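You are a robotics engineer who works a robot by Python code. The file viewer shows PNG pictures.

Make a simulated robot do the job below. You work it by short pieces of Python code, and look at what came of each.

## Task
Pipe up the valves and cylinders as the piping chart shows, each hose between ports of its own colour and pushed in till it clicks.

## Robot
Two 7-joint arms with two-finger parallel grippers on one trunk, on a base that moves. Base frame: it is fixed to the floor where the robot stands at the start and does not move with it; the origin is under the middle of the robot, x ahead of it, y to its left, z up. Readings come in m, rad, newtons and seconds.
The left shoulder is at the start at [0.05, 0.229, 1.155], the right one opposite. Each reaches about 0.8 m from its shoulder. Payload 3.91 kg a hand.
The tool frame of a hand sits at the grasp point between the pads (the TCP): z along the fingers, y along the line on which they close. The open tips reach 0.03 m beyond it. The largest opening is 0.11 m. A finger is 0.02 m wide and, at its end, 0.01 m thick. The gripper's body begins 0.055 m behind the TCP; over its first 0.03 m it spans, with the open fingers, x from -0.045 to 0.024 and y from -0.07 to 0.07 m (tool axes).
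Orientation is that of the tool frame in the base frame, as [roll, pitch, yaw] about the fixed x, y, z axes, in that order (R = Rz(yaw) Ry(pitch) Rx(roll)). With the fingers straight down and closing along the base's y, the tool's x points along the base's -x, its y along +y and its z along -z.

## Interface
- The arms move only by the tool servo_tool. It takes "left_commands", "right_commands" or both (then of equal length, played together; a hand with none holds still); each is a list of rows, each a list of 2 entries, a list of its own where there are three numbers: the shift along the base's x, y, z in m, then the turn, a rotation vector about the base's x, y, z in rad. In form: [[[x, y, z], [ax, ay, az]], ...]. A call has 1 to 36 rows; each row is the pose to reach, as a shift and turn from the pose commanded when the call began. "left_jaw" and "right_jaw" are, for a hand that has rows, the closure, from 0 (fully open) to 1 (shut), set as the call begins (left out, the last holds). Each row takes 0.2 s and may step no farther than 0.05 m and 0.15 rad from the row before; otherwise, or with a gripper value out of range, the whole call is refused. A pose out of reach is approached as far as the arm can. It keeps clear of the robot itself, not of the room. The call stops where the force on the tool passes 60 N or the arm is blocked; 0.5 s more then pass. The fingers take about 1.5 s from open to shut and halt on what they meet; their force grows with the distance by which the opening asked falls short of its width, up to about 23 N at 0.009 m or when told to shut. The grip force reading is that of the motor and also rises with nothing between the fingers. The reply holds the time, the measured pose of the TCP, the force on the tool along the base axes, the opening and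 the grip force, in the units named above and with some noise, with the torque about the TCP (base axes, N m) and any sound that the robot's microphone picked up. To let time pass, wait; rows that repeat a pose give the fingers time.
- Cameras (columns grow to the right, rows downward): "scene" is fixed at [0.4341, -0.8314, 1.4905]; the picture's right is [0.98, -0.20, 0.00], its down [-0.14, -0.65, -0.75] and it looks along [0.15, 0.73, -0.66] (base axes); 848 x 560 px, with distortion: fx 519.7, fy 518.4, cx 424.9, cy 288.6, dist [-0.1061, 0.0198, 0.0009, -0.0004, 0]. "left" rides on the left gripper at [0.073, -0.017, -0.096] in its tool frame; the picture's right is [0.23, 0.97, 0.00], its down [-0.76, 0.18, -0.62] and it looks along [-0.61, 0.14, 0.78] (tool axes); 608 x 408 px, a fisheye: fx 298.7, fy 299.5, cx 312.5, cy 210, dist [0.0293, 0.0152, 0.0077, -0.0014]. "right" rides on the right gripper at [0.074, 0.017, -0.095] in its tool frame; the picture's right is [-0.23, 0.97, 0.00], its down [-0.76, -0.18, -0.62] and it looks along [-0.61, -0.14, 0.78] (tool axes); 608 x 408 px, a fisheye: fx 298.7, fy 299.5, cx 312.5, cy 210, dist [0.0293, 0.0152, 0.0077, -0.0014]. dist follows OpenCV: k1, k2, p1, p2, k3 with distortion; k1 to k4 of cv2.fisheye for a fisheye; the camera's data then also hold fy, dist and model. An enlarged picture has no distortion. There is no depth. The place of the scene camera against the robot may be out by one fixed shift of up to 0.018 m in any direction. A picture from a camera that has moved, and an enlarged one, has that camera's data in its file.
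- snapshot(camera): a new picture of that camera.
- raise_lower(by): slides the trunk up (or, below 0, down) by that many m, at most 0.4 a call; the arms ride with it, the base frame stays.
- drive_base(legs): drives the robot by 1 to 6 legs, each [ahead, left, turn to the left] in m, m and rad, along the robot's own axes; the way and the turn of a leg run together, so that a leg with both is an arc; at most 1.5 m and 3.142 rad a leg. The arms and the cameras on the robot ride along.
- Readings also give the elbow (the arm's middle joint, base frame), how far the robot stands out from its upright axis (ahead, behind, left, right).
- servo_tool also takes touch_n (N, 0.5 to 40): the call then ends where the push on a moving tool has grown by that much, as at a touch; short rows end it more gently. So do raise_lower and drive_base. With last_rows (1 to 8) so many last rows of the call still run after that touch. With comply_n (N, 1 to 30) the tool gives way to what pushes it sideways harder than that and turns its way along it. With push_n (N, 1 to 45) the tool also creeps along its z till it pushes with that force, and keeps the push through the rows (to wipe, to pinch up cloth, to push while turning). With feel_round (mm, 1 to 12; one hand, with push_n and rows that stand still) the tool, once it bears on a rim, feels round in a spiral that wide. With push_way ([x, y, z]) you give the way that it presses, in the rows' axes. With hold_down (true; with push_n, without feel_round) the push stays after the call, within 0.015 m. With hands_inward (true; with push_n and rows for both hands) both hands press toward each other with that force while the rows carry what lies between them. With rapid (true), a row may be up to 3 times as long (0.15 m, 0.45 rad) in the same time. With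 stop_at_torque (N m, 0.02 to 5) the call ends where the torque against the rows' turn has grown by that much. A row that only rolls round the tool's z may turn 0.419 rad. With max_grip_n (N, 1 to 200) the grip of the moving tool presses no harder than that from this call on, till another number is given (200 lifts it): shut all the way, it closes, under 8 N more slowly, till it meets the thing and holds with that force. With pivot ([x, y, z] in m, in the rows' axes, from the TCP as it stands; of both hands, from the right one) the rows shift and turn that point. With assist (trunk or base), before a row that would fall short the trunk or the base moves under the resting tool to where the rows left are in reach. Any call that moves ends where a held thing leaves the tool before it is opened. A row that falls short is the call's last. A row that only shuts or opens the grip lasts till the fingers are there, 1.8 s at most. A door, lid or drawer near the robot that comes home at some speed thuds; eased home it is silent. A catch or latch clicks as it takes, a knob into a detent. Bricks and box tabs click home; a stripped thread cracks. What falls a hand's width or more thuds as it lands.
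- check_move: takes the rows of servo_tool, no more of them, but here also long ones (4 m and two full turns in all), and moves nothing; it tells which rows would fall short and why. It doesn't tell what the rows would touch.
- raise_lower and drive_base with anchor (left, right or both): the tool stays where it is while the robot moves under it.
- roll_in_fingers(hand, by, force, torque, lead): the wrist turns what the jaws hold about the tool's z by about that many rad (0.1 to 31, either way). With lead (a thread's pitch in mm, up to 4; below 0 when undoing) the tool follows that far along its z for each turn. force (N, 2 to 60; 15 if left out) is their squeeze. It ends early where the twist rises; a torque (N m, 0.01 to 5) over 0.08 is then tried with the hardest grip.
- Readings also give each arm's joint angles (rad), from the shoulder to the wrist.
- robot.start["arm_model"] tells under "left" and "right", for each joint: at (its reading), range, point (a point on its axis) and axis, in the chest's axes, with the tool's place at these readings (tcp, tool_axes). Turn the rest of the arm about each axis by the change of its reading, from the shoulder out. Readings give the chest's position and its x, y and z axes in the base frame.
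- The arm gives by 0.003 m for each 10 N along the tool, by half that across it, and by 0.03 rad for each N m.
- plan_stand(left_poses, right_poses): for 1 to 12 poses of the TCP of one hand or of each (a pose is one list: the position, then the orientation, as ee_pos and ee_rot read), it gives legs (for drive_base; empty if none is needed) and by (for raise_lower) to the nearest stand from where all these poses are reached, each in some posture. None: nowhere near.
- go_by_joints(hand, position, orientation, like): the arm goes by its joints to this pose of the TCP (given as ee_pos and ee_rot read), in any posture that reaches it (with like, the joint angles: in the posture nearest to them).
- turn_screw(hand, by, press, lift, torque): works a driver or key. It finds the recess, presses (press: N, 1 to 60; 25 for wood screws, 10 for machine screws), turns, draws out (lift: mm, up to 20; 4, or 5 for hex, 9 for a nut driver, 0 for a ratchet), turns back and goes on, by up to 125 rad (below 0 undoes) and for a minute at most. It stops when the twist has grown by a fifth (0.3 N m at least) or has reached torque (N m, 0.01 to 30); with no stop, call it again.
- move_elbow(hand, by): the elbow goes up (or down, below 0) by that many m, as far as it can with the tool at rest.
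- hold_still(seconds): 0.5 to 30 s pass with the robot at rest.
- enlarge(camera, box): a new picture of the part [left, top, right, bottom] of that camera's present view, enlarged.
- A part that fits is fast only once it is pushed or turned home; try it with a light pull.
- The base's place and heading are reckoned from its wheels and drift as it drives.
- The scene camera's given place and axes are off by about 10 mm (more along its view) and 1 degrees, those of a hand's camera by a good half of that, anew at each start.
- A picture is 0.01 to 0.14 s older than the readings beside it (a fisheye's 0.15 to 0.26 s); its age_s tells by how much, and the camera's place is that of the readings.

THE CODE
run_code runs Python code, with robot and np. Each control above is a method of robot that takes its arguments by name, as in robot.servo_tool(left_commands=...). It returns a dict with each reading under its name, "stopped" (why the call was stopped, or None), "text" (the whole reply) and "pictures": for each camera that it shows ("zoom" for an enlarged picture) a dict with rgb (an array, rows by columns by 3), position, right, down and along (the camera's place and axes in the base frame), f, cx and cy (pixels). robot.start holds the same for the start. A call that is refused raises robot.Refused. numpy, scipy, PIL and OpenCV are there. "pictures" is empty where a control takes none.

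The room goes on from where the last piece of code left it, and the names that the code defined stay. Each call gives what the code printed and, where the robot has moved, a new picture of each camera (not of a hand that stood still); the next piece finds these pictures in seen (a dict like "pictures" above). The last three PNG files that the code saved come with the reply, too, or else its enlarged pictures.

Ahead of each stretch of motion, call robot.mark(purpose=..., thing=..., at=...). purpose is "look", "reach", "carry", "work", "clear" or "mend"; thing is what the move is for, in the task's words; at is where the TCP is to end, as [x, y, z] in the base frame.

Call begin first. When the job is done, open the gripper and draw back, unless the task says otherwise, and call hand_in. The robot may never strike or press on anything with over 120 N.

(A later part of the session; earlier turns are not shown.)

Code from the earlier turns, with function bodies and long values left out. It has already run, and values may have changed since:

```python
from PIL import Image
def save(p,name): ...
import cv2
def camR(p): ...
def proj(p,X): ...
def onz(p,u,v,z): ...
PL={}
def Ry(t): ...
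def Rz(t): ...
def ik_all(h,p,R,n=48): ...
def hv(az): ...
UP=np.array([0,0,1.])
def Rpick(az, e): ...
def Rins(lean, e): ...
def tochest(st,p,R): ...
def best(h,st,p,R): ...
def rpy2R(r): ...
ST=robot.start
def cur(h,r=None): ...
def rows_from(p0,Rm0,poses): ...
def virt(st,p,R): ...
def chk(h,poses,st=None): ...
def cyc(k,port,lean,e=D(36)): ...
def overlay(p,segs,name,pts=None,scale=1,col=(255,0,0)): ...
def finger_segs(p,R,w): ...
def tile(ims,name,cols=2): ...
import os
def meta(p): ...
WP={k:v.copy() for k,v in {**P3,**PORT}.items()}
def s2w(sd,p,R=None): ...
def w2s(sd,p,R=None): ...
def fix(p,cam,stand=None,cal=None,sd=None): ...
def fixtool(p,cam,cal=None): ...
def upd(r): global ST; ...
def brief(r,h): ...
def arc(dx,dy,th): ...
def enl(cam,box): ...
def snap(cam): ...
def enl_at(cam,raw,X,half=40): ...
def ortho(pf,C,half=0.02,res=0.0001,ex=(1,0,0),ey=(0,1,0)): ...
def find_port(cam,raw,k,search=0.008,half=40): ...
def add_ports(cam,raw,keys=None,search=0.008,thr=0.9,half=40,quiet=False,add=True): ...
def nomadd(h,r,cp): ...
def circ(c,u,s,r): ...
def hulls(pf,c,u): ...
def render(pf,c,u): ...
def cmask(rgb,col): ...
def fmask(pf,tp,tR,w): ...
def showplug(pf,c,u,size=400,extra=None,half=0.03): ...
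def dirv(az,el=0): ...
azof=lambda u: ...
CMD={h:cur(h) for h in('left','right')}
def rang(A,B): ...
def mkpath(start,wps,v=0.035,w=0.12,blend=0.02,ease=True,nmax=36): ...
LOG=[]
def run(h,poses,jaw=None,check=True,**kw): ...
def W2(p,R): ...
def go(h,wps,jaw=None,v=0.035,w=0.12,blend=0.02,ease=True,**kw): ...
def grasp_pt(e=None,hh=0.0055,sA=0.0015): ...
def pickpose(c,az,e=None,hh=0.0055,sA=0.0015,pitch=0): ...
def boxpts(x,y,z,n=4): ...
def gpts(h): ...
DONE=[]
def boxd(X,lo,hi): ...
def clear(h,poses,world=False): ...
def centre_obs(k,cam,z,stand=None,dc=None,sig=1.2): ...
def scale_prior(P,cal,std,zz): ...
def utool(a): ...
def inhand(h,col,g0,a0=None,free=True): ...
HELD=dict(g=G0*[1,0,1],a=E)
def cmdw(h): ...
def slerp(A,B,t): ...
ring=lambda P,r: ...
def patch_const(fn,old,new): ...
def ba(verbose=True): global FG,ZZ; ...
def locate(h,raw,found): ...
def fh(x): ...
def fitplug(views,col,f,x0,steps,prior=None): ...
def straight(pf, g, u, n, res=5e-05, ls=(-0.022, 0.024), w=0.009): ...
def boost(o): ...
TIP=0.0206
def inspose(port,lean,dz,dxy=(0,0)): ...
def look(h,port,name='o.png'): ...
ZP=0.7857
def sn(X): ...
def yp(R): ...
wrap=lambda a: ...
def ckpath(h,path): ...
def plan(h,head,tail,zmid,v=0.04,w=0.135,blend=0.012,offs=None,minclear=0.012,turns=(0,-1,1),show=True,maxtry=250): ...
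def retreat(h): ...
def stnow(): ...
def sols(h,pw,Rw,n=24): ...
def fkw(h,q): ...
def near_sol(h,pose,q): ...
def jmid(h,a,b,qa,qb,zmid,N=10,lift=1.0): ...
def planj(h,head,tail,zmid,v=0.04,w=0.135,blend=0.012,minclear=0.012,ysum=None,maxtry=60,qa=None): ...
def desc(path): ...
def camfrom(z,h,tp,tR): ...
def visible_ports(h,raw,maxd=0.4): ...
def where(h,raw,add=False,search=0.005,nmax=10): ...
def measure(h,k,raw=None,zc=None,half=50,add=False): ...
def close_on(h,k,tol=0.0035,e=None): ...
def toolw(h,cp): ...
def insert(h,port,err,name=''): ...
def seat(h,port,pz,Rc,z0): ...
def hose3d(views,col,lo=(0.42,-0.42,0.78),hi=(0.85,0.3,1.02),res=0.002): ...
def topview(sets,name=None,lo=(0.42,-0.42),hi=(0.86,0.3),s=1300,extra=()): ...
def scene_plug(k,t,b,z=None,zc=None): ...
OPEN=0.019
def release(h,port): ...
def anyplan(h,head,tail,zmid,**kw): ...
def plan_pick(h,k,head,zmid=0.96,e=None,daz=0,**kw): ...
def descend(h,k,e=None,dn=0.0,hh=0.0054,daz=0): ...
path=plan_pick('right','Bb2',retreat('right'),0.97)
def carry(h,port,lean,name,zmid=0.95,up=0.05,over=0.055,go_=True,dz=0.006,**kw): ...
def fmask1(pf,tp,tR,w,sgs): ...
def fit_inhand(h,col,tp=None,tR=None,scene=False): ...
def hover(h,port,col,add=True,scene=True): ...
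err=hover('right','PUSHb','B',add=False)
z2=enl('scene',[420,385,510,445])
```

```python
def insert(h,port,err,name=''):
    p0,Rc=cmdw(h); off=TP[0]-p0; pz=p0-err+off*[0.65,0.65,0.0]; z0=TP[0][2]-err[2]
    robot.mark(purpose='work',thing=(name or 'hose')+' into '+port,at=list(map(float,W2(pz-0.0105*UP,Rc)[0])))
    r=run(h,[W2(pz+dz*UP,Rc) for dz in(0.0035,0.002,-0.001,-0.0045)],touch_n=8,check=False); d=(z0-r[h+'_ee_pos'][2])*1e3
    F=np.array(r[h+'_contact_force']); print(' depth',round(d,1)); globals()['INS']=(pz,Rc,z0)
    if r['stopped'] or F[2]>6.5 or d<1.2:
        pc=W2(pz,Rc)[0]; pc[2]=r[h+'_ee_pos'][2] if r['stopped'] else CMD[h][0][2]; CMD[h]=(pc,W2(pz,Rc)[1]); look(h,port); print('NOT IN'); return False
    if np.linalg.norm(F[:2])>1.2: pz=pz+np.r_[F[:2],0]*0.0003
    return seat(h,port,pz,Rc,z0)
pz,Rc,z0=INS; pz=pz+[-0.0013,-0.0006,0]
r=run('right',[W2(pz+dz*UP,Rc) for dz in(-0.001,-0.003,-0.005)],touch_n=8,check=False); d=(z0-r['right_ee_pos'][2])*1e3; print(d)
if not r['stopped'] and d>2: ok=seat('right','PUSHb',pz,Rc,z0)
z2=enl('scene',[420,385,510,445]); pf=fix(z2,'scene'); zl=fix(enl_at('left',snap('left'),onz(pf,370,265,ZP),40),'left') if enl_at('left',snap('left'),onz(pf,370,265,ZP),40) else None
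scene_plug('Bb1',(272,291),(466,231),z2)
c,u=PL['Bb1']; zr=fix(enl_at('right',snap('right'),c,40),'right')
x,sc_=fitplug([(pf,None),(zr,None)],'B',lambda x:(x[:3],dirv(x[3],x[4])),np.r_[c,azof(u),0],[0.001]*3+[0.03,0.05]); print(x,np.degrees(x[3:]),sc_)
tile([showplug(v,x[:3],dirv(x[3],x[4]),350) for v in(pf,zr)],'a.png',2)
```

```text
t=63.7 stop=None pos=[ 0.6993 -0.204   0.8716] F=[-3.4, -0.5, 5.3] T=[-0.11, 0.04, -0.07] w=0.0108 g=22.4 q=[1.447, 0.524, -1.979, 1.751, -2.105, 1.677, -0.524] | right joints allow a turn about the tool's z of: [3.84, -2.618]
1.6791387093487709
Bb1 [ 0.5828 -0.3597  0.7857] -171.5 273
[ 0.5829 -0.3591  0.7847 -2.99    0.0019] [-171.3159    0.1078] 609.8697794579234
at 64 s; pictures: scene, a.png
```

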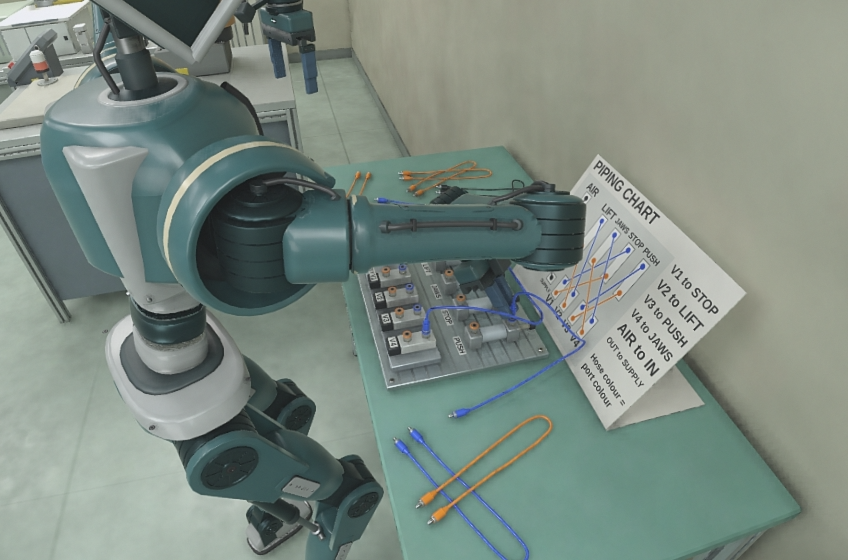

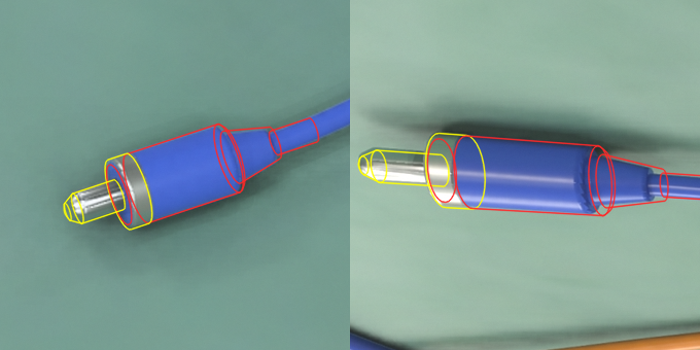

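```python
pz=pz+[-0.0014,-0.0002,0]
r=run('right',[W2(pz+dz*UP,Rc) for dz in(-0.004,-0.0055)],touch_n=8,check=False); d=(z0-r['right_ee_pos'][2])*1e3; print(d)
if not r['stopped'] and d>2: ok=seat('right','PUSHb',pz,Rc,z0)
```

```text
t=64.4 stop=None pos=[ 0.699  -0.2041  0.8714] F=[1.1, 0.1, 5.0] T=[-0.09, -0.17, 0.04] w=0.0108 g=23.4 q=[1.447, 0.524, -1.981, 1.756, -2.112, 1.679, -0.518] | right joints allow a turn about the tool's z of: [3.84, -2.618]
1.8791387093488598
at 64 s; pictures: scene
```

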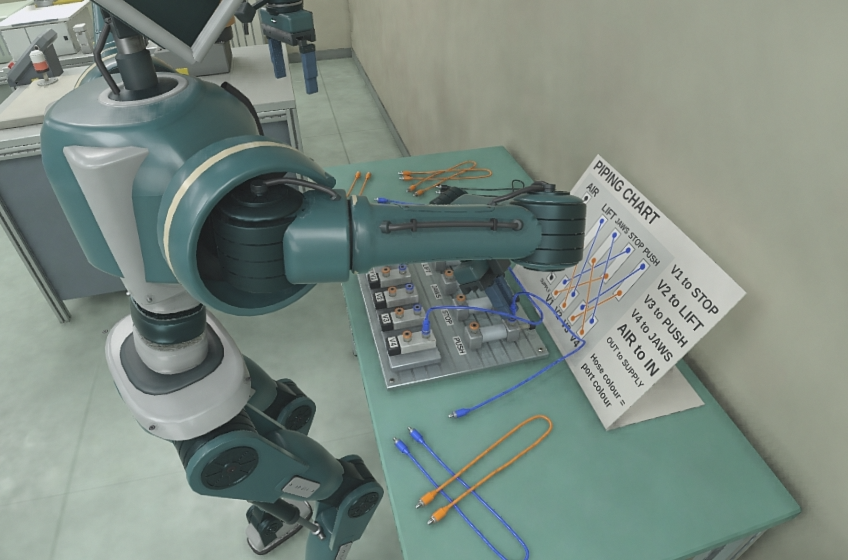

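```python
def insert(h,port,err,name=''):
    p0,Rc=cmdw(h); off=TP[0]-p0; pz=p0-err+off*[0.6,0.6,0.0]; z0=TP[0][2]-err[2]
    robot.mark(purpose='work',thing=(name or 'hose')+' into '+port,at=list(map(float,W2(pz-0.0105*UP,Rc)[0])))
    r=run(h,[W2(pz+dz*UP,Rc) for dz in(0.0035,0.002,-0.001,-0.0045)],check=False); d=(z0-r[h+'_ee_pos'][2])*1e3
    F=np.array(r[h+'_contact_force']); print(' depth',round(d,1)); globals()['INS']=(pz,Rc,z0)
    if F[2]>7.5 or d<0.9: look(h,port); print('NOT IN'); return False
    if np.linalg.norm(F[:2])>1.2: pz=pz+np.r_[F[:2],0]*0.0003
    return seat(h,port,pz,Rc,z0)
ok=seat('right','PUSHb',pz+[0.0003,0,0],Rc,z0)
if ok: path=plan_pick('right','Bb1',retreat('right'),0.97); desc(path)
```

```text
t=65.8 stop=None pos=[ 0.6995 -0.2032  0.8644] F=[-1.5, -5.7, 23.0] T=[-0.39, -0.23, -0.04] w=0.0108 g=23.2 q=[1.431, 0.508, -1.988, 1.731, -2.124, 1.679, -0.511] | right joints allow a turn about the tool's z of: [3.84, -2.618] heard: snap
 depth 8.9 snap
t=66.4 stop=None pos=[ 0.6987 -0.2035  0.8635] F=[5.4, 2.2, -7.2] T=[0.16, -0.04, 0.11] w=0.0108 g=22.7 q=[1.438, 0.525, -1.984, 1.756, -2.119, 1.665, -0.517] | right joints allow a turn about the tool's z of: [3.84, -2.618]
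 pull -7.2 rose -0.9
at pick {'chart': 0.0604, 'table': 0.0218, 'panel': 0.0214, 'plugs': 0.0667}
planj 0 0.59 [ 1.13  1.08 -1.66  1.61 -1.1   1.75 -2.33] 0.3 19 {'chart': 0.0747, 'table': 0.0518, 'panel': 0.0494, 'plugs': 0.0692}
[ 0.696 -0.2    0.881] [134. 126.] ytilt -0.0
[ 0.683 -0.197  0.935] [135. 124.] ytilt -4.0
[ 0.671 -0.221  0.956] [140. 117.] ytilt -17.0
[ 0.659 -0.244  0.969] [148. 106.] ytilt -27.0
[ 0.646 -0.267  0.972] [160.  88.] ytilt -32.0
[ 0.632 -0.29   0.965] [172.  68.] ytilt -31.0
[ 0.619 -0.312  0.948] [182.  53.] ytilt -25.0
[ 0.606 -0.334  0.919] [187.  43.] ytilt -14.0
[ 0.594 -0.356  0.875] [188.  36.] ytilt -1.0
[ 0.593 -0.358  0.836] [188.  36.] ytilt 0.0
at 66 s; pictures: scene, right, o.png
```

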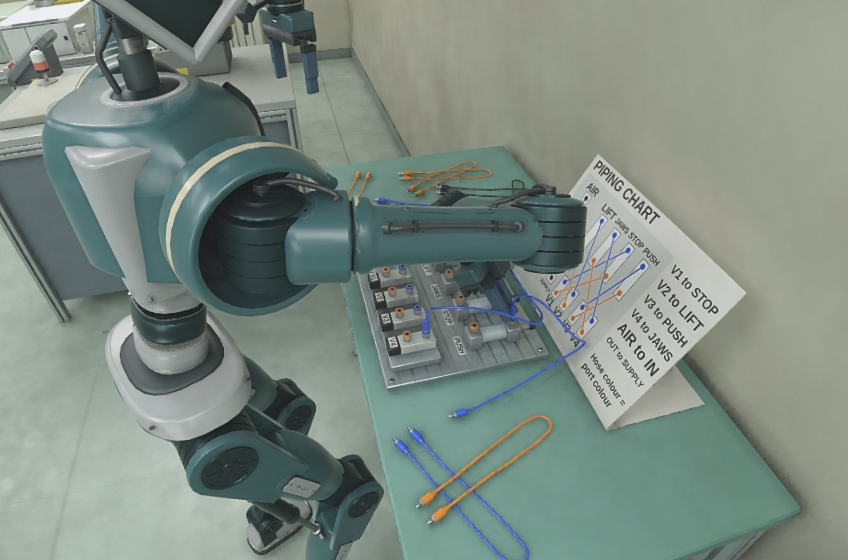

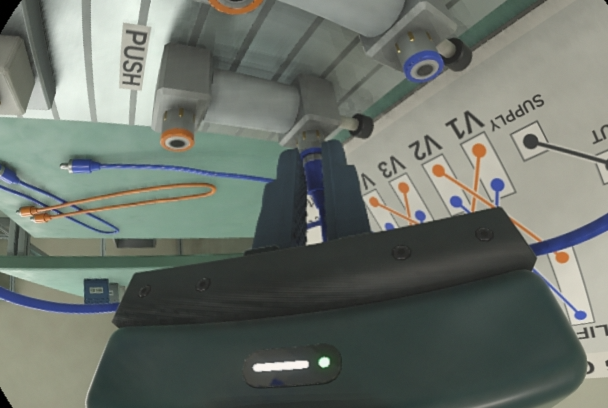

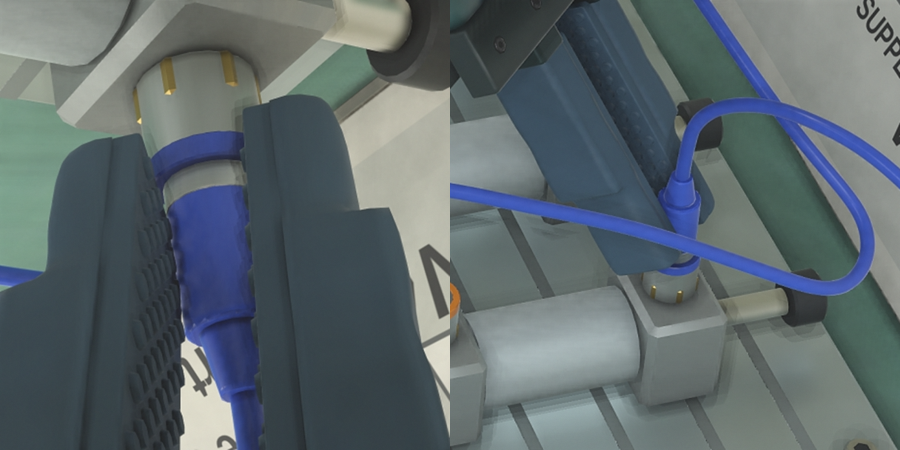

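```python
release('right','PUSHb'); robot.mark(purpose='reach',thing='second blue hose, second plug',at=list(map(float,path[-1][0]-0.03*UP)))
r=run('right',path); ok=descend('right','Bb1')
if ok:
    for lean in(140,160,125):
        path=carry('right','V3b',lean,'second blue hose',zmid=0.96,over=0.06,go_=False)
        if path: desc(path); break
```

```text
t=67.3 stop=None pos=[ 0.6976 -0.2045  0.865 ] F=[1.5, 1.1, -0.2] T=[0.0, -0.03, -0.04] w=0.0187 g=0.0 q=[1.436, 0.524, -1.983, 1.752, -2.114, 1.67, -0.513] | right joints allow a turn about the tool's z of: [3.84, -2.618]
t=71.6 stop=None pos=[ 0.5927 -0.3573  0.8345] F=[-0.5, 1.4, 0.2] T=[0.0, 0.0, 0.02] w=0.0187 g=0.0 q=[1.237, 0.995, -1.932, 1.508, -1.033, 1.599, -2.438] | right joints allow a turn about the tool's z of: [5.585, -0.524]
 locate 1 shift [ 0.3435  0.5445  0.1982  0.0714  0.0445 -0.243 ] cost 0.2
Bb1 at [ 0.5835 -0.3586  0.7857] az -171.8 moved [0.7 1.1 0. ] score 256 tool-cmd [-0.4  0.8 -0.6] in tool [-30.7   0.1  42.1]
t=73.8 stop=stopped in row 6 (right hand): the force on the tool changed by as much as was asked; the commanded pose now lies on the row's line, as far along as the tool got pos=[ 0.5908 -0.3562  0.8064] F=[0.5, 0.6, 1.1] T=[0.01, -0.02, 0.01] w=0.0187 g=0.2 q=[1.173, 0.941, -1.93, 1.421, -1.044, 1.564, -2.485] | right joints allow a turn about the tool's z of: [5.585, -0.524] stopped in row 6 (right hand): the force on the tool changed by as much as was asked; the commanded pose now lies on the row's line, as far along as the tool got
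 locate 1 shift [ 1.5334  0.6122 -0.9246 -0.3946 -0.0563 -0.6347] cost 1.2
Bb1 at [ 0.5836 -0.3594  0.7857] az -171.6 moved [ 0.1 -0.8  0. ] score 280 tool-cmd [ 2.5  0.2 -0.9] in tool [-6.2 -1.5 25.1]
 h 5.8 sA 2.1 y -1.5 yaw -0.1
t=74.4 stop=None pos=[ 0.5909 -0.3562  0.8064] F=[0.7, -0.4, -0.3] T=[0.01, -0.02, -0.02] w=0.0107 g=23.5 q=[1.173, 0.941, -1.932, 1.421, -1.044, 1.564, -2.484] | right joints allow a turn about the tool's z of: [5.585, -0.524]
 in hand: ds,dh,dy mm [ 0.2 -0.1  0.5] pitch,yaw deg [ 0.5 -0.3] score 186
planj 0 0.62 [ 1.94 -0.03 -2.22  2.02 -1.51  1.46 -0.05] 0.65 20 {'chart': 0.0679, 'table': 0.0335, 'panel': 0.0315, 'plugs': 0.066}
[ 0.591 -0.356  0.818] [187.  36.] ytilt 0.0
[ 0.59  -0.343  0.869] [188.  38.] ytilt -4.0
[ 0.585 -0.301  0.909] [187.  45.] ytilt -16.0
[ 0.579 -0.265  0.937] [182.  55.] ytilt -26.0
[ 0.572 -0.234  0.955] [173.  71.] ytilt -31.0
[ 0.564 -0.207  0.965] [161.  91.] ytilt -31.0
[ 0.556 -0.182  0.967] [151. 107.] ytilt -25.0
[ 0.548 -0.161  0.961] [144. 118.] ytilt -15.0
[ 0.54  -0.143  0.946] [140. 125.] ytilt -3.0
[ 0.538 -0.139  0.894] [139. 126.] ytilt -0.0
at 74 s; pictures: scene, right, o.png
```

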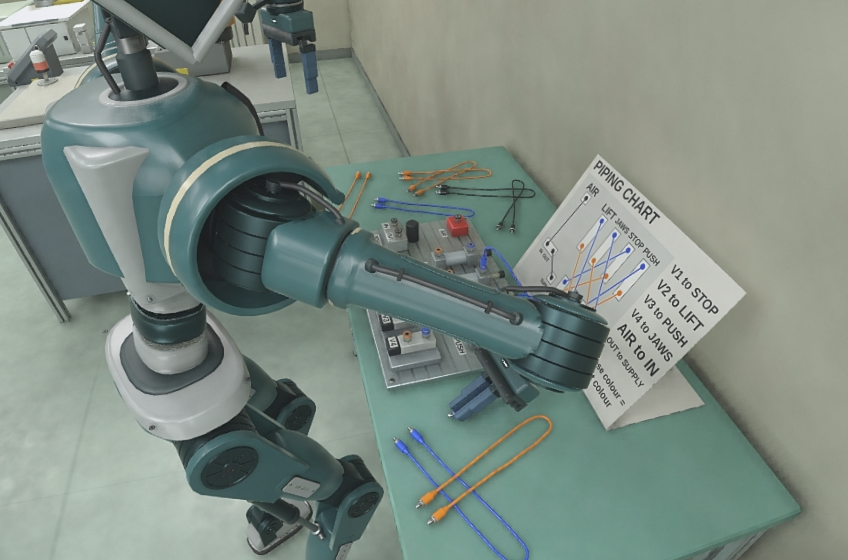

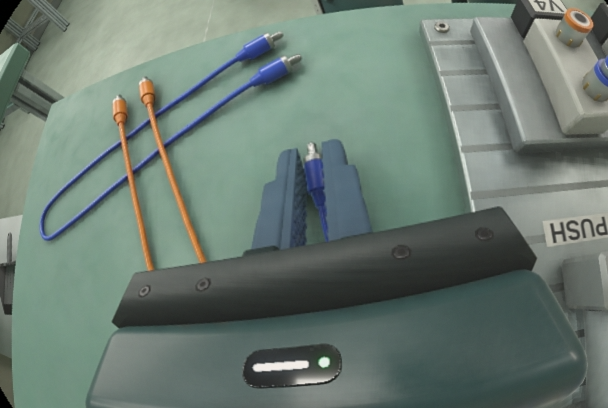

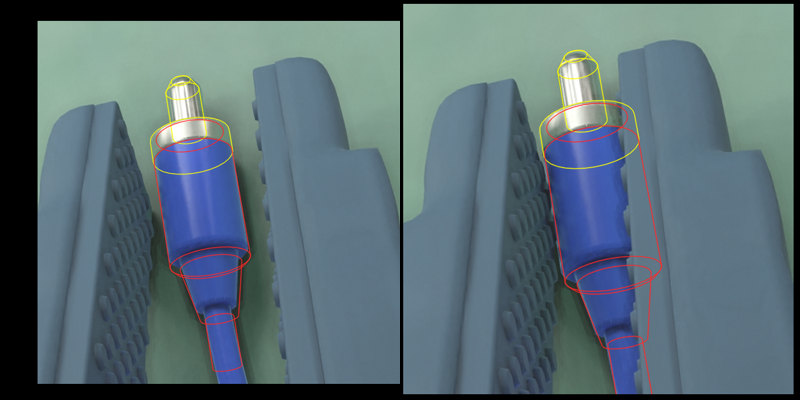

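```python
def auto_insert(h,port,col,name):
    err=hover(h,port,col,scene=False)
    if np.linalg.norm(err[:2])<0.005 and 0.003<err[2]<0.0095: 
        ok=insert(h,port,err,name)
        a,b=Image.open('h.png'),Image.open('o.png'); T=Image.new('RGB',(1280,320)); T.paste(a.resize((640,320)),(0,0)); T.paste(b.resize((640,320)),(640,0)); os.remove('h.png'); T.save('o.png'); return ok
    print('HOVER OFF'); return False
def seat(h,port,pz,Rc,z0):
    r=run(h,[W2(pz-dz*UP,Rc) for dz in(0.007,0.0095,0.012,0.0145,0.0165,0.018)],check=False); d=(z0-r[h+'_ee_pos'][2])*1e3; print(' depth',round(d,1),r.get('heard'))
    if 'snap' not in str(r.get('heard')): look(h,port); print('NO SNAP'); return False
    zs_=r[h+'_ee_pos'][2]; pc,Rb=CMD[h]; zn=max(zs_,pc[2]+r[h+'_contact_force'][2]*0.00045)
    r=run(h,[(np.r_[pc[:2],zn-0.002],Rb),(np.r_[pc[:2],zn+0.003],Rb)],check=False); print(' pull',r[h+'_contact_force'][2],'rose',round((r[h+'_ee_pos'][2]-zs_)*1e3,1))
    ok=r[h+'_contact_force'][2]<-2.5
    if ok: DONE.append(port)
    look(h,port); return ok
def brief(r,h):
    return f"t={r['clock']} {'STOP' if r['stopped'] else ''} p={r[h+'_ee_pos']} F={r[h+'_contact_force']} w={r[h+'_width']}"
def run(h,poses,jaw=None,check=True,**kw):
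    if check and len(poses)>1:
        ck=ckpath(h,poses)
        if 'every row is in reach' not in ck: raise RuntimeError(ck)
    nc=int(np.ceil(len(poses)/36)); m=int(np.ceil(len(poses)/nc))
    for i in range(0,len(poses),m):
        a={h+'_commands':rows_from(*CMD[h],poses[i:i+m])}
        if jaw is not None: a[h+'_jaw']=float(np.clip(1-jaw/0.11,0,1))
        r=upd(robot.servo_tool(**a,**kw)); LOG.append(r)
        if r['stopped'] and "row's line" in r['stopped']:
            P=np.array([CMD[h][0]]+[x[0] for x in poses[i:i+m]]); t=np.linspace(0,len(P)-1,400); Q=np.array([np.interp(t,np.arange(len(P)),P[:,j]) for j in range(3)]).T
            j=np.linalg.norm(Q-cur(h)[0],axis=1).argmin(); CMD[h]=(Q[j],poses[i:i+m][min(int(t[j]),len(P)-2)][1])
        elif r['stopped'] or 'push_n' in kw or 'comply_n' in kw: CMD[h]=cur(h)
        else: CMD[h]=poses[i:i+m][-1]
        extra=[l[:90] for l in r['text'].split('\n') if not l.startswith(('clock','left_','right_','left joints','right joints','trunk','robot x','stands','chest','stops so'))]
        print(brief(r,h),' '.join(extra),('q=%s'%r[h+'_joint angles'] if len(poses)>10 else ''))
        if r['stopped']: break
    return r
robot.mark(purpose='carry',thing='second blue hose to V3',at=list(map(float,path[-1][0]))); r=run('right',path)
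ok=auto_insert('right','V3b','B','second blue hose')
```

```text
t=78.8  p=[0.5395, -0.1387, 0.8828] F=[-0.7, -0.5, 0.5] w=0.0107  q=[1.621, 0.056, -2.166, 1.939, -1.777, 1.627, -0.035]
 locate 8 shift [-0.4089  0.541   0.1579  0.8814  0.8044 -0.5495] cost 1.4
 in hand: ds,dh,dy mm [ 0.1 -0.1  0.4] pitch,yaw deg [ 0.4 -0.9] score 185
 tip-port mm [0.4 0.5 6.3] axis [-0.02  -0.006 -1.   ] port seen True tool-cmd [0.6 0.4 0.5]
t=80.3  p=[0.5388, -0.1397, 0.874] F=[-1.3, 0.4, 4.9] w=0.0107  
 depth 2.9
t=81.7  p=[0.5377, -0.1394, 0.8663] F=[-2.2, -1.8, 25.5] w=0.0107 heard: snap 
 depth 10.6 snap
t=82.5  p=[0.5379, -0.1392, 0.8677] F=[-1.9, 2.5, -10.1] w=0.0107  
 pull -10.1 rose 1.4
at 83 s; pictures: scene, right, o.png
```

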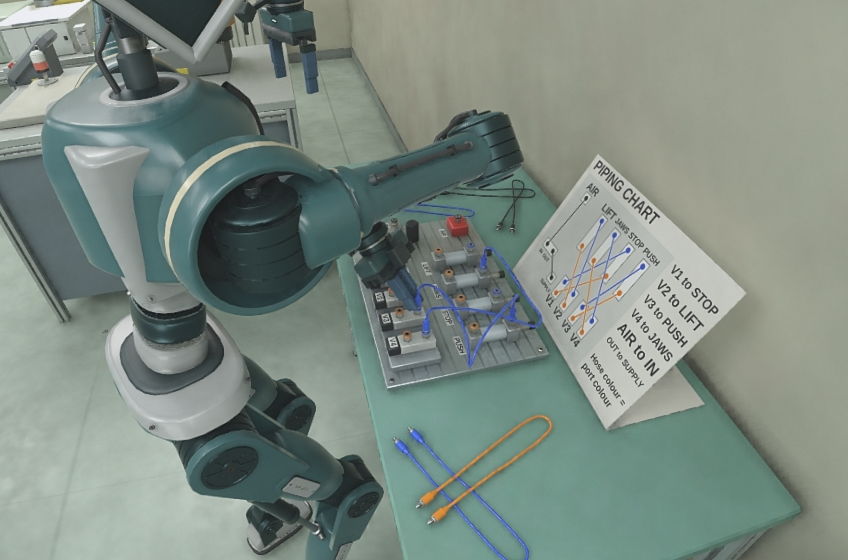

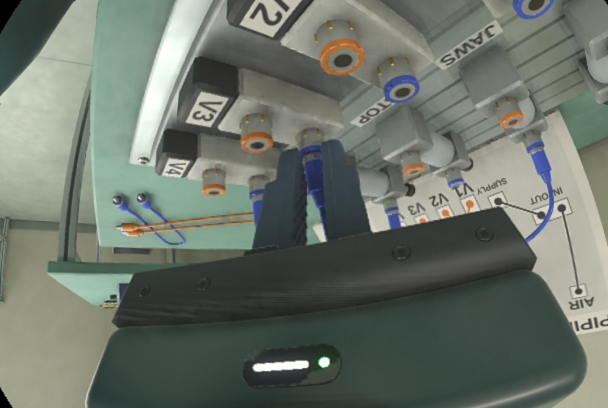

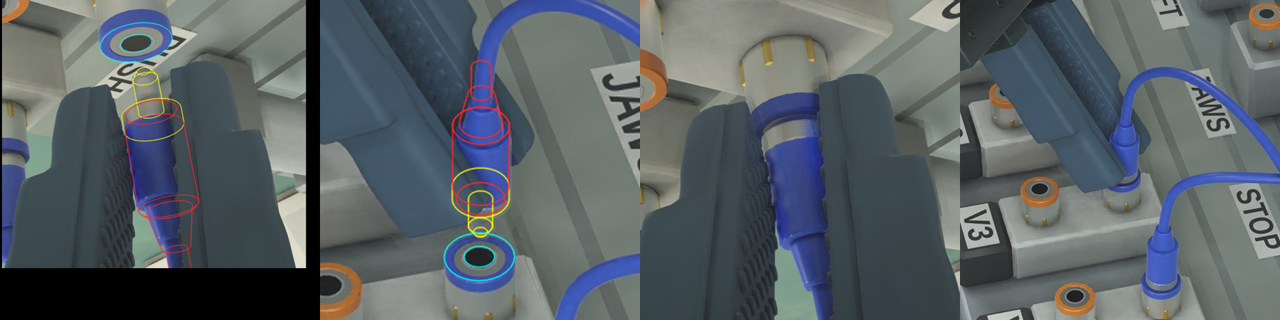

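```python
def seat(h,port,pz,Rc,z0):
    r=run(h,[W2(pz-dz*UP,Rc) for dz in(0.007,0.0095,0.012,0.0145,0.016,0.0175)],check=False); d=(z0-r[h+'_ee_pos'][2])*1e3; print(' depth',round(d,1),r.get('heard'))
    if 'snap' not in str(r.get('heard')): look(h,port); print('NO SNAP'); return False
    zs_=r[h+'_ee_pos'][2]; pc,Rb=CMD[h]; zn=0.5*(zs_+pc[2]+r[h+'_contact_force'][2]*0.0004)
    r=run(h,[(np.r_[pc[:2],zn-0.002],Rb),(np.r_[pc[:2],zn+0.0033],Rb)],check=False); print(' pull',r[h+'_contact_force'][2],'rose',round((r[h+'_ee_pos'][2]-zs_)*1e3,1))
    ok=r[h+'_contact_force'][2]<-2.5
    if ok: DONE.append(port)
    look(h,port); return ok
za=enl('scene',[400,250,560,380]); zb=enl('left',[0,0,130,150])
X=hose3d([fix(za,'scene'),fix(zb,'left')],'B',hi=(0.85,0.0,0.96)); im=topview([X],hi=(0.84,0.1),lo=(0.48,-0.38),s=1400)
tile([Image.fromarray(za['rgb']).resize((756,504)),im],'o.png',2)
z5=enl('scene',[400,470,500,540]); scene_plug('Oa1',(158,297),(314,167),z5); scene_plug('Oa2',(251,431),(409,294),z5)
```

```text
Oa1 [ 0.4971 -0.4936  0.7857] -152.0 268
Oa2 [ 0.508  -0.5207  0.7857] -152.4 278
at 83 s; pictures: o.png
```

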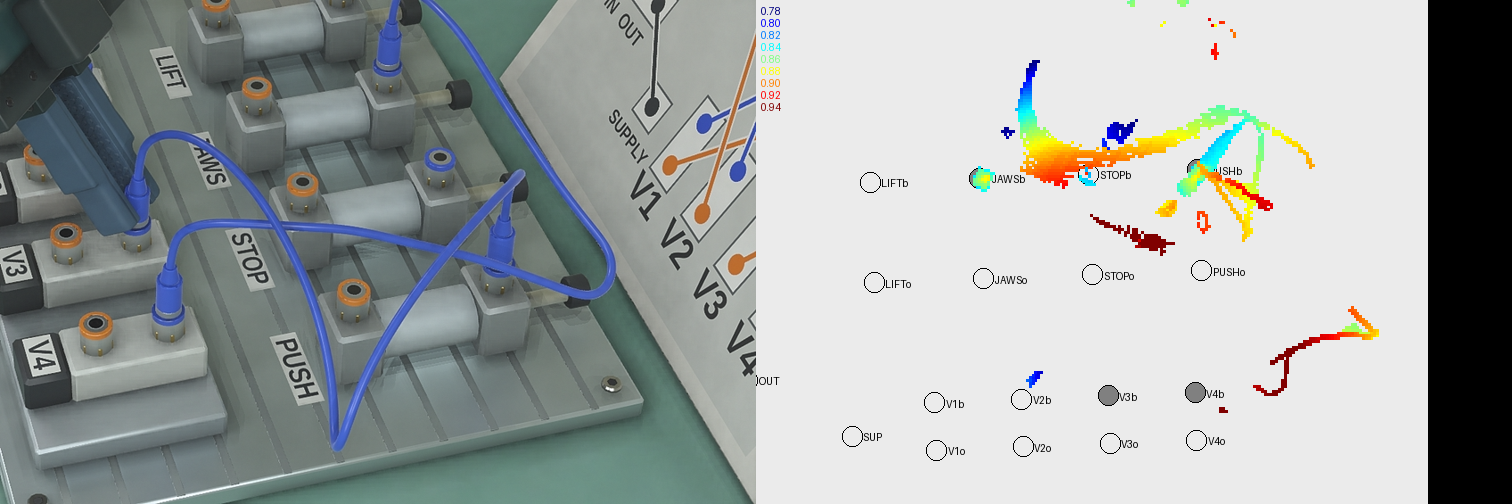

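```python
def fetch(h,port,k,name,zmid=0.97,head=None,e=None,dn=0.0,show=False,**kw):
    path=plan_pick(h,k,head or retreat(h),zmid,e=e,**kw)
    if path is None: return False
    if show: desc(path)
    if port: release(h,port)
    robot.mark(purpose='reach',thing=name,at=list(map(float,path[-1][0]-0.03*UP)))
    r=run(h,path,jaw=None if port else OPEN)
    return False if r['stopped'] else descend(h,k,e=e,dn=dn)
ok=fetch('right','V3b','Oa1','orange hose, first plug',zmid=0.975)
if ok:
    for lean in(100,110,120,135):
        path=carry('right','PUSHo',lean,'',zmid=0.97,over=0.075,go_=False)
        if path: print(lean); desc(path); break
```

```text
at pick {'chart': 0.1543, 'table': 0.0218, 'panel': 0.1201, 'plugs': 0.1562}
planj 0 0.76 [ 0.75  1.42 -1.43  2.01 -1.45  1.8  -2.54] 0.3 20 {'chart': 0.1686, 'table': 0.0518, 'panel': 0.0677, 'plugs': 0.0755}
t=83.3  p=[0.5392, -0.1407, 0.8678] F=[-0.3, 0.9, -0.4] w=0.0187  
t=87.9  p=[0.507, -0.4863, 0.8346] F=[0.3, -0.5, 0.4] w=0.0187  q=[1.269, 1.306, -2.128, 1.894, -1.403, 1.581, -2.601]
Oa1 at [ 0.4957 -0.4935  0.7857] az -153.1 moved [-1.4  0.1  0. ] score 172 tool-cmd [ 2.9 -1.7 -0.9] in tool [-27.8   3.5  45.3]
t=89.8  p=[0.5022, -0.4857, 0.8057] F=[0.6, -0.5, 0.7] w=0.0187  
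Oa1 at [ 0.4961 -0.4948  0.7857] az -153.4 moved [ 0.4 -1.3  0. ] score 296 tool-cmd [ 1.6 -2.2 -0.6] in tool [-6.5 -0.4 25.6]
 h 5.3 sA 1.9 y -0.4 yaw 0.2
t=90.3  p=[0.5022, -0.4857, 0.8058] F=[0.4, -0.5, 0.8] w=0.0104  
 in hand: ds,dh,dy mm [ 0.3 -0.   0.1] pitch,yaw deg [-0.2  0.5] score 192
planj 0 0.77 [ 1.89  0.32 -2.26  1.77 -1.34  1.59  0.  ] 0.3 23 {'chart': 0.1595, 'table': 0.0342, 'panel': 0.0637, 'plugs': 0.0421}
100
[ 0.501 -0.484  0.818] [206.  36.] ytilt -0.0
[ 0.508 -0.473  0.87 ] [204.  37.] ytilt -5.0
[ 0.528 -0.439  0.907] [198.  42.] ytilt -18.0
[ 0.546 -0.406  0.935] [188.  48.] ytilt -29.0
[ 0.564 -0.373  0.956] [174.  61.] ytilt -37.0
[ 0.58 -0.34  0.97] [157.  81.] ytilt -40.0
[ 0.595 -0.308  0.978] [139. 102.] ytilt -37.0
[ 0.609 -0.277  0.979] [124. 115.] ytilt -30.0
[ 0.622 -0.246  0.974] [112. 122.] ytilt -19.0
[ 0.633 -0.215  0.963] [103. 125.] ytilt -7.0
[ 0.639 -0.199  0.915] [ 99. 126.] ytilt -0.0
[ 0.639 -0.199  0.881] [ 99. 126.] ytilt -0.0
at 90 s; pictures: scene, right, o.png
```

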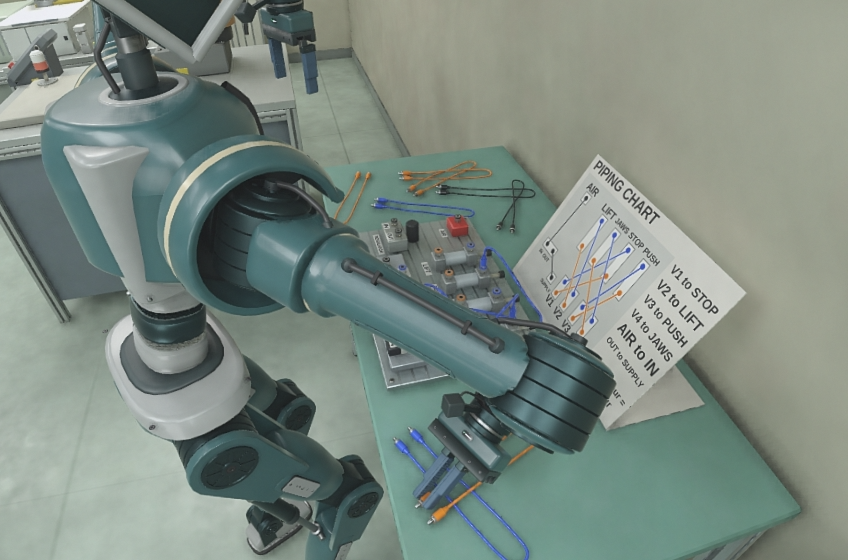

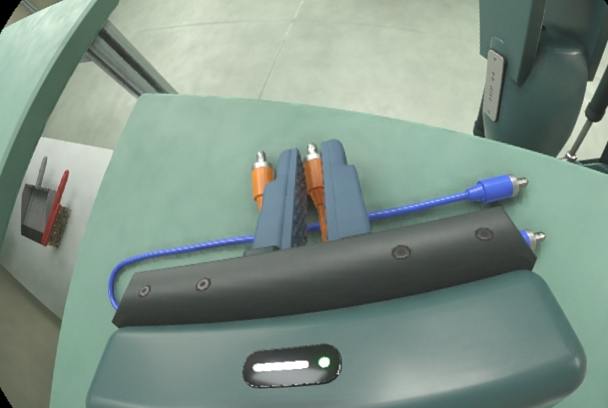

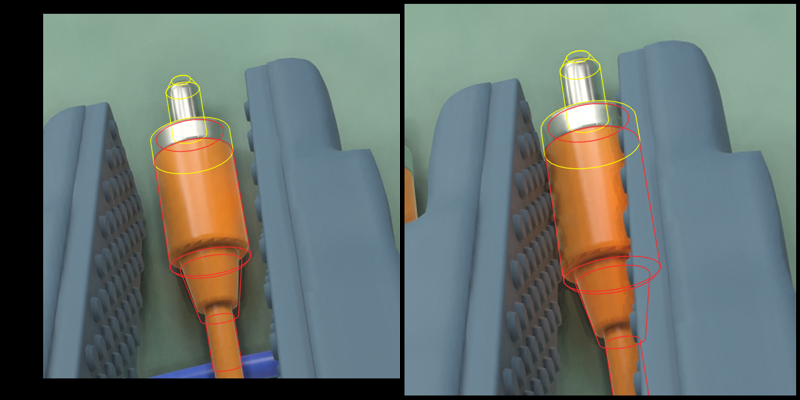

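```python
robot.mark(purpose='carry',thing='orange hose to PUSH',at=list(map(float,path[-1][0]))); r=run('right',path)
err=hover('right','PUSHo','O',scene=False)
```

```text
t=95.4  p=[0.6398, -0.1994, 0.8807] F=[-0.1, -0.7, -0.1] w=0.0104  q=[1.583, 0.377, -2.112, 1.676, -1.595, 1.667, 0.035]
 locate 4 shift [ 0.0847  0.5783 -0.2143  0.6125  0.525   0.5599] cost 1.3
 in hand: ds,dh,dy mm [ 0.4 -0.2  0.4] pitch,yaw deg [0.  1.2] score 185
 tip-port mm [2.3 0.3 5.3] axis [ 0.018  0.005 -1.   ] port seen True tool-cmd [ 1.4  0.3 -0.3]
at 95 s; pictures: scene, right, h.png
```

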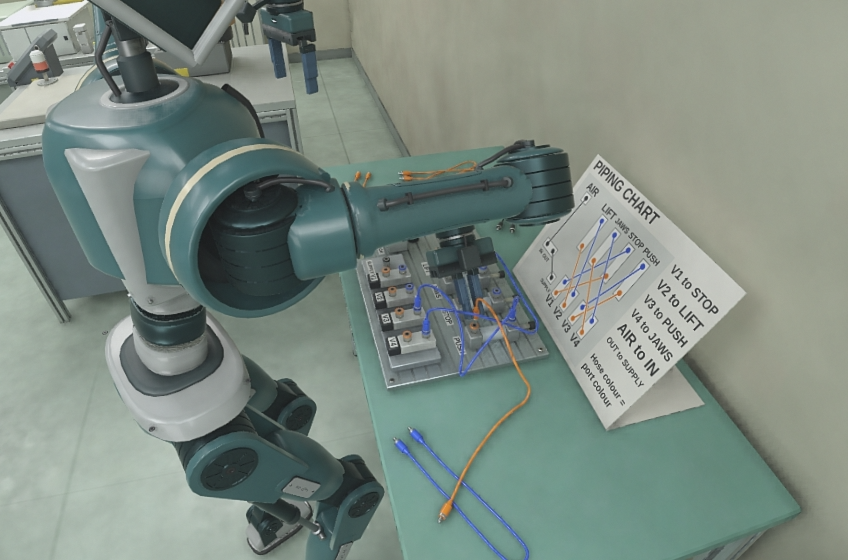

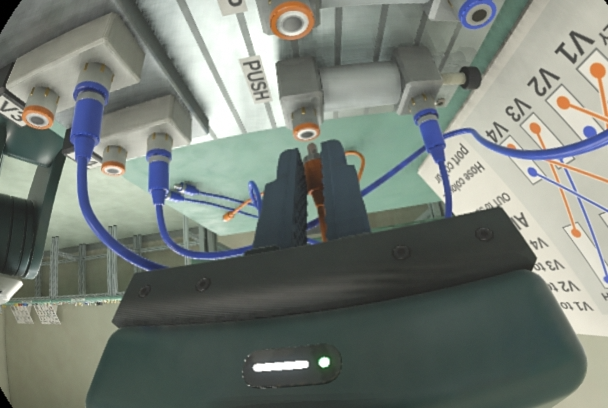

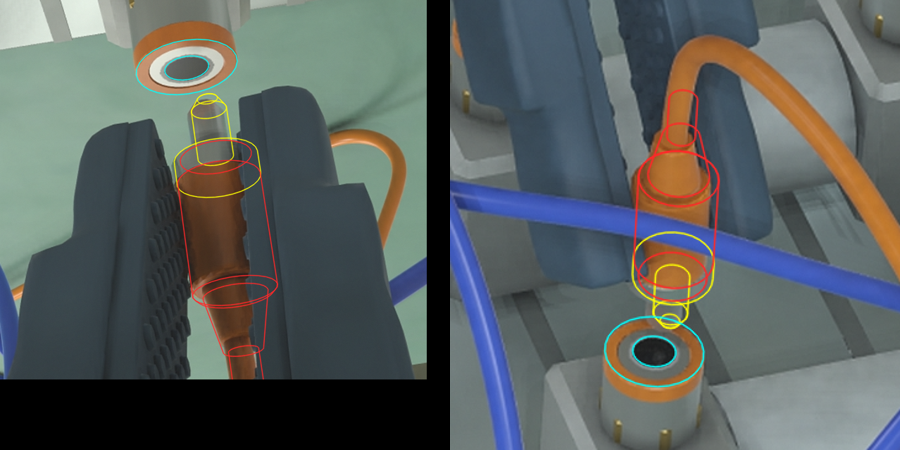

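```python
_fit_inhand=fit_inhand
def fit_inhand(h,col,tp=None,tR=None,scene=False):
    g,u,v=_fit_inhand(h,col,tp,tR,scene)
    if abs(g[1])<0.001 and abs(u[1])<0.05: g=g*[1,0,1]; u=u*[1,0,1]; u/=np.linalg.norm(u)
    return g,u,v
ok=insert('right','PUSHo',err-[0.0007,0,0],'orange hose')
z5=enl('scene',[400,470,500,540]); save(z5,'a.png')
```

```text
t=96.5  p=[0.6375, -0.2004, 0.8709] F=[0.3, 0.1, 4.4] w=0.0104  
 depth 4.2
t=97.9  p=[0.6385, -0.2005, 0.8634] F=[-3.2, -3.4, 20.9] w=0.0104 heard: snap 
 depth 11.7 snap
t=98.6  p=[0.6386, -0.2012, 0.8652] F=[-2.7, 2.2, -4.7] w=0.0104  
 pull -4.7 rose 1.8
at 99 s; pictures: scene, right, o.png, a.png
```

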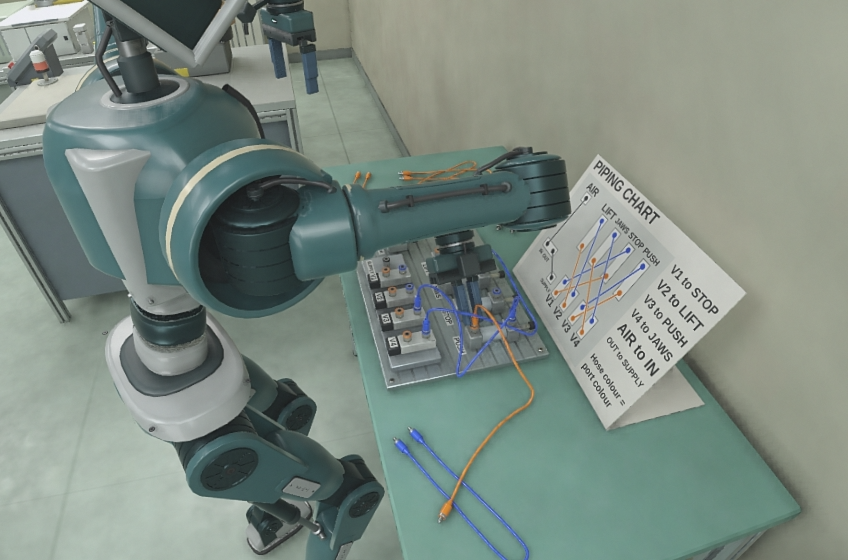

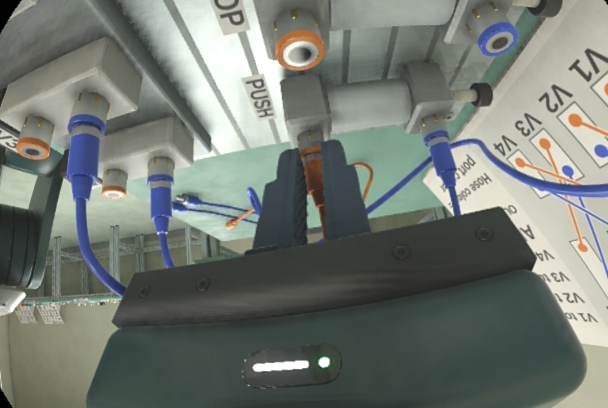

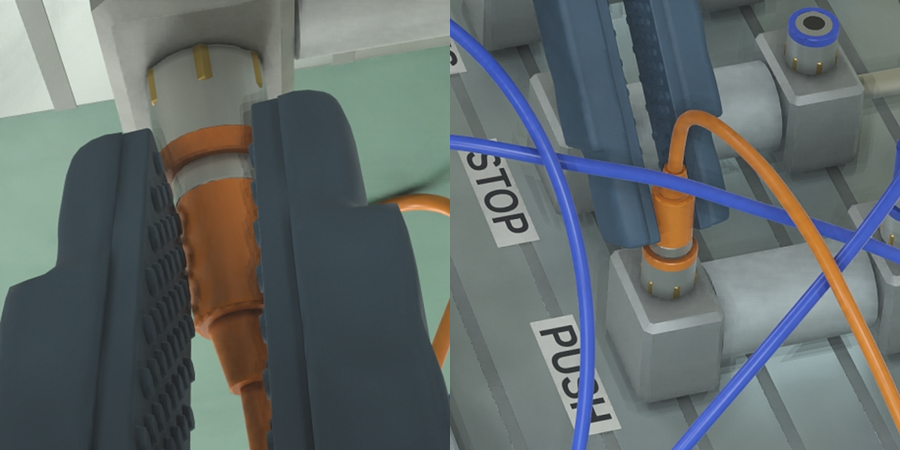

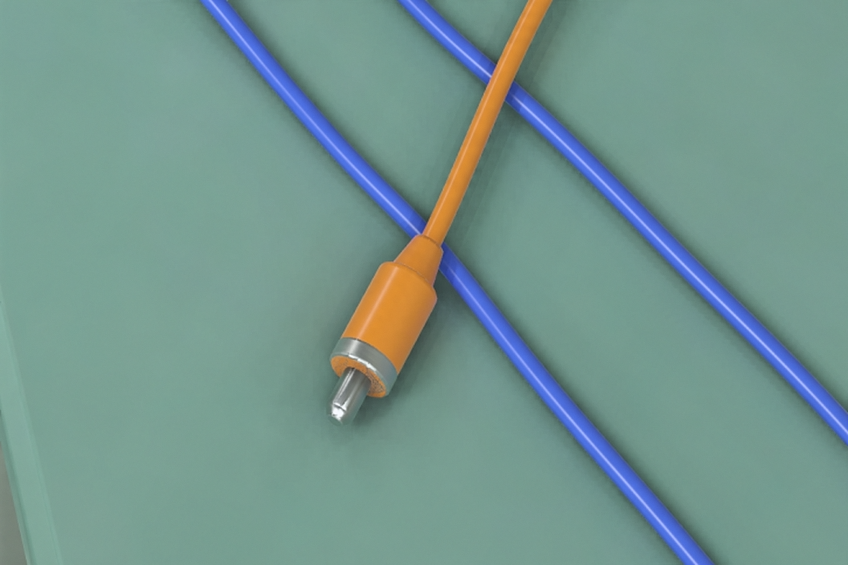

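```python
scene_plug('Oa2',(338,417),(433,238),z5,zc=ZP+0.0005)
c,u=PL['Oa2']; p,R=pickpose(c,azof(u))
for x in sols('right',p,R,16): print(x[0].round(2),x[1].round(2),round(x[2],2))
path=plan_pick('right','Oa2',retreat('right'),0.98)
if path: desc(path)
for lean in(150,180,210,240): print(lean,[x[0].round(1).tolist() for x in sols('right',*inspose('V3o',lean,0),n=16) if x[2]>0.1])
Image.new('RGB',(8,8)).save('o.png')
```

```text
Oa2 [ 0.5193 -0.5169  0.7862] -131.2 269
[ 1.42  1.11 -2.43  1.88  1.58 -1.51  0.41] [ 0.19 -0.5  -0.04] 0.13
[ 1.42  1.11 -2.43  1.88 -1.56  1.51 -2.73] [ 0.19 -0.5  -0.04] 0.13
[ 0.66  1.24 -1.48  1.88  1.35 -1.83  0.38] [ 0.12 -0.52 -0.09] 0.18
[ 0.66  1.24 -1.48  1.88 -1.79  1.83 -2.76] [ 0.12 -0.52 -0.09] 0.18
at pick {'chart': 0.1734, 'table': 0.0223, 'panel': 0.1194, 'plugs': 0.1203}
no plan: 
plan 0 0.8 (np.float64(129.0), 0.5, 0.5, (0, 0)) 25 {'chart': 0.1604, 'table': 0.0523, 'panel': 0.0627, 'plugs': 0.0406}
[ 0.637 -0.194  0.88 ] [ 99. 126.] ytilt -0.0
[ 0.631 -0.189  0.933] [103. 123.] ytilt -0.0
[ 0.621 -0.22   0.954] [115. 115.] ytilt -0.0
[ 0.61  -0.251  0.969] [128. 106.] ytilt -0.0
[ 0.599 -0.283  0.978] [140.  97.] ytilt -0.0
[ 0.588 -0.314  0.981] [153.  89.] ytilt -0.0
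[ 0.577 -0.345  0.979] [165.  80.] ytilt -0.0
[ 0.566 -0.376  0.97 ] [177.  71.] ytilt -0.0
[ 0.555 -0.408  0.956] [190.  63.] ytilt -0.0
[ 0.544 -0.439  0.935] [202.  54.] ytilt -0.0
[ 0.534 -0.47   0.91 ] [215.  45.] ytilt -0.0
[ 0.523 -0.501  0.875] [227.  37.] ytilt -0.0
[ 0.522 -0.503  0.836] [228.  36.] ytilt 0.0
150 [[1.5, 0.0, -2.1, 2.0, -1.9, 1.7, -0.0]]
180 [[1.8, -0.1, -2.4, 2.3, -2.1, 1.4, -0.1], [1.5, 0.1, -2.2, 2.3, 0.9, -1.7, 2.8], [1.5, 0.1, -2.2, 2.3, -2.3, 1.7, -0.3], [-0.2, 0.0, -0.9, 2.3, -0.7, -1.9, 1.0], [-0.2, 0.0, -0.9, 2.3, 2.4, 1.9, -2.1]]
210 []
240 []
at 99 s; pictures: scene, o.png
```

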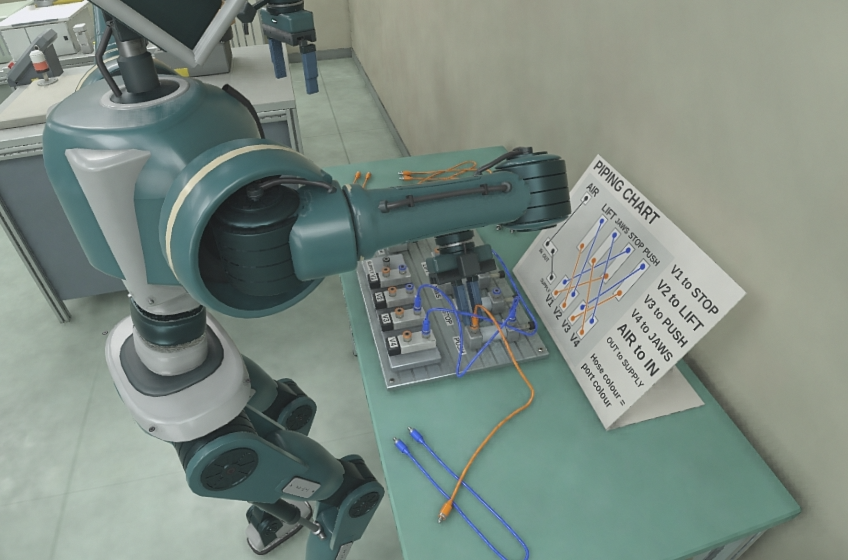

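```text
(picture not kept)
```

```python
release('right','PUSHo'); robot.mark(purpose='reach',thing='orange hose, second plug',at=list(map(float,path[-1][0]-0.03*UP)))
r=run('right',path); ok=descend('right','Oa2')
if ok:
    for lean in(150,140,160):
        path=carry('right','V3o',lean,'',zmid=0.96,over=0.06,go_=False)
        if path: print(lean); desc(path); break
```

```text
t=99.4  p=[0.6386, -0.2015, 0.865] F=[0.2, -0.3, 0.1] w=0.0185  
t=104.9  p=[0.5232, -0.5046, 0.8335] F=[0.4, 0.0, 0.0] w=0.0185  q=[1.337, 1.234, -2.225, 1.946, -1.613, 1.663, -2.731]
Oa2 at [ 0.5189 -0.517   0.7862] az -131.1 moved [-0.3 -0.   0. ] score 207 tool-cmd [ 1.6 -1.3 -2.2] in tool [-28.5   2.   42.3]
t=106.7  p=[0.5229, -0.5036, 0.8068] F=[-0.4, -0.1, 0.3] w=0.0185  
Oa2 at [ 0.5186 -0.5175  0.7862] az -131.4 moved [-0.3 -0.5  0. ] score 290 tool-cmd [ 1.3 -1.3 -0.5] in tool [-7.   0.5 26.9]
 h 4.1 sA 1.1 y 0.5 yaw 0.4
t=107.2  p=[0.5229, -0.5036, 0.8067] F=[-0.1, 0.2, 0.3] w=0.0106  
 in hand: ds,dh,dy mm [ 0.4 -0.1  0.3] pitch,yaw deg [ 0.2 -0.2] score 188
planj 0 0.77 [ 1.92 -0.09 -2.17  2.14 -1.59  1.49 -0.02] 0.3 21 {'chart': 0.181, 'table': 0.0354, 'panel': 0.0752, 'plugs': 0.0894}
150
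[ 0.521 -0.503  0.819] [228.  36.] ytilt -0.0
[ 0.523 -0.487  0.87 ] [227.  38.] ytilt -4.0
[ 0.528 -0.439  0.903] [223.  45.] ytilt -16.0
[ 0.53  -0.391  0.93 ] [214.  55.] ytilt -26.0
[ 0.53  -0.343  0.95 ] [202.  69.] ytilt -32.0
[ 0.527 -0.297  0.962] [188.  88.] ytilt -32.0
[ 0.522 -0.253  0.967] [174. 105.] ytilt -28.0
[ 0.515 -0.21   0.965] [163. 116.] ytilt -20.0
[ 0.507 -0.169  0.955] [154. 123.] ytilt -9.0
[ 0.501 -0.141  0.917] [149. 126.] ytilt -0.0
[ 0.501 -0.141  0.884] [149. 126.] ytilt 0.0
at 107 s; pictures: scene, right, o.png
```

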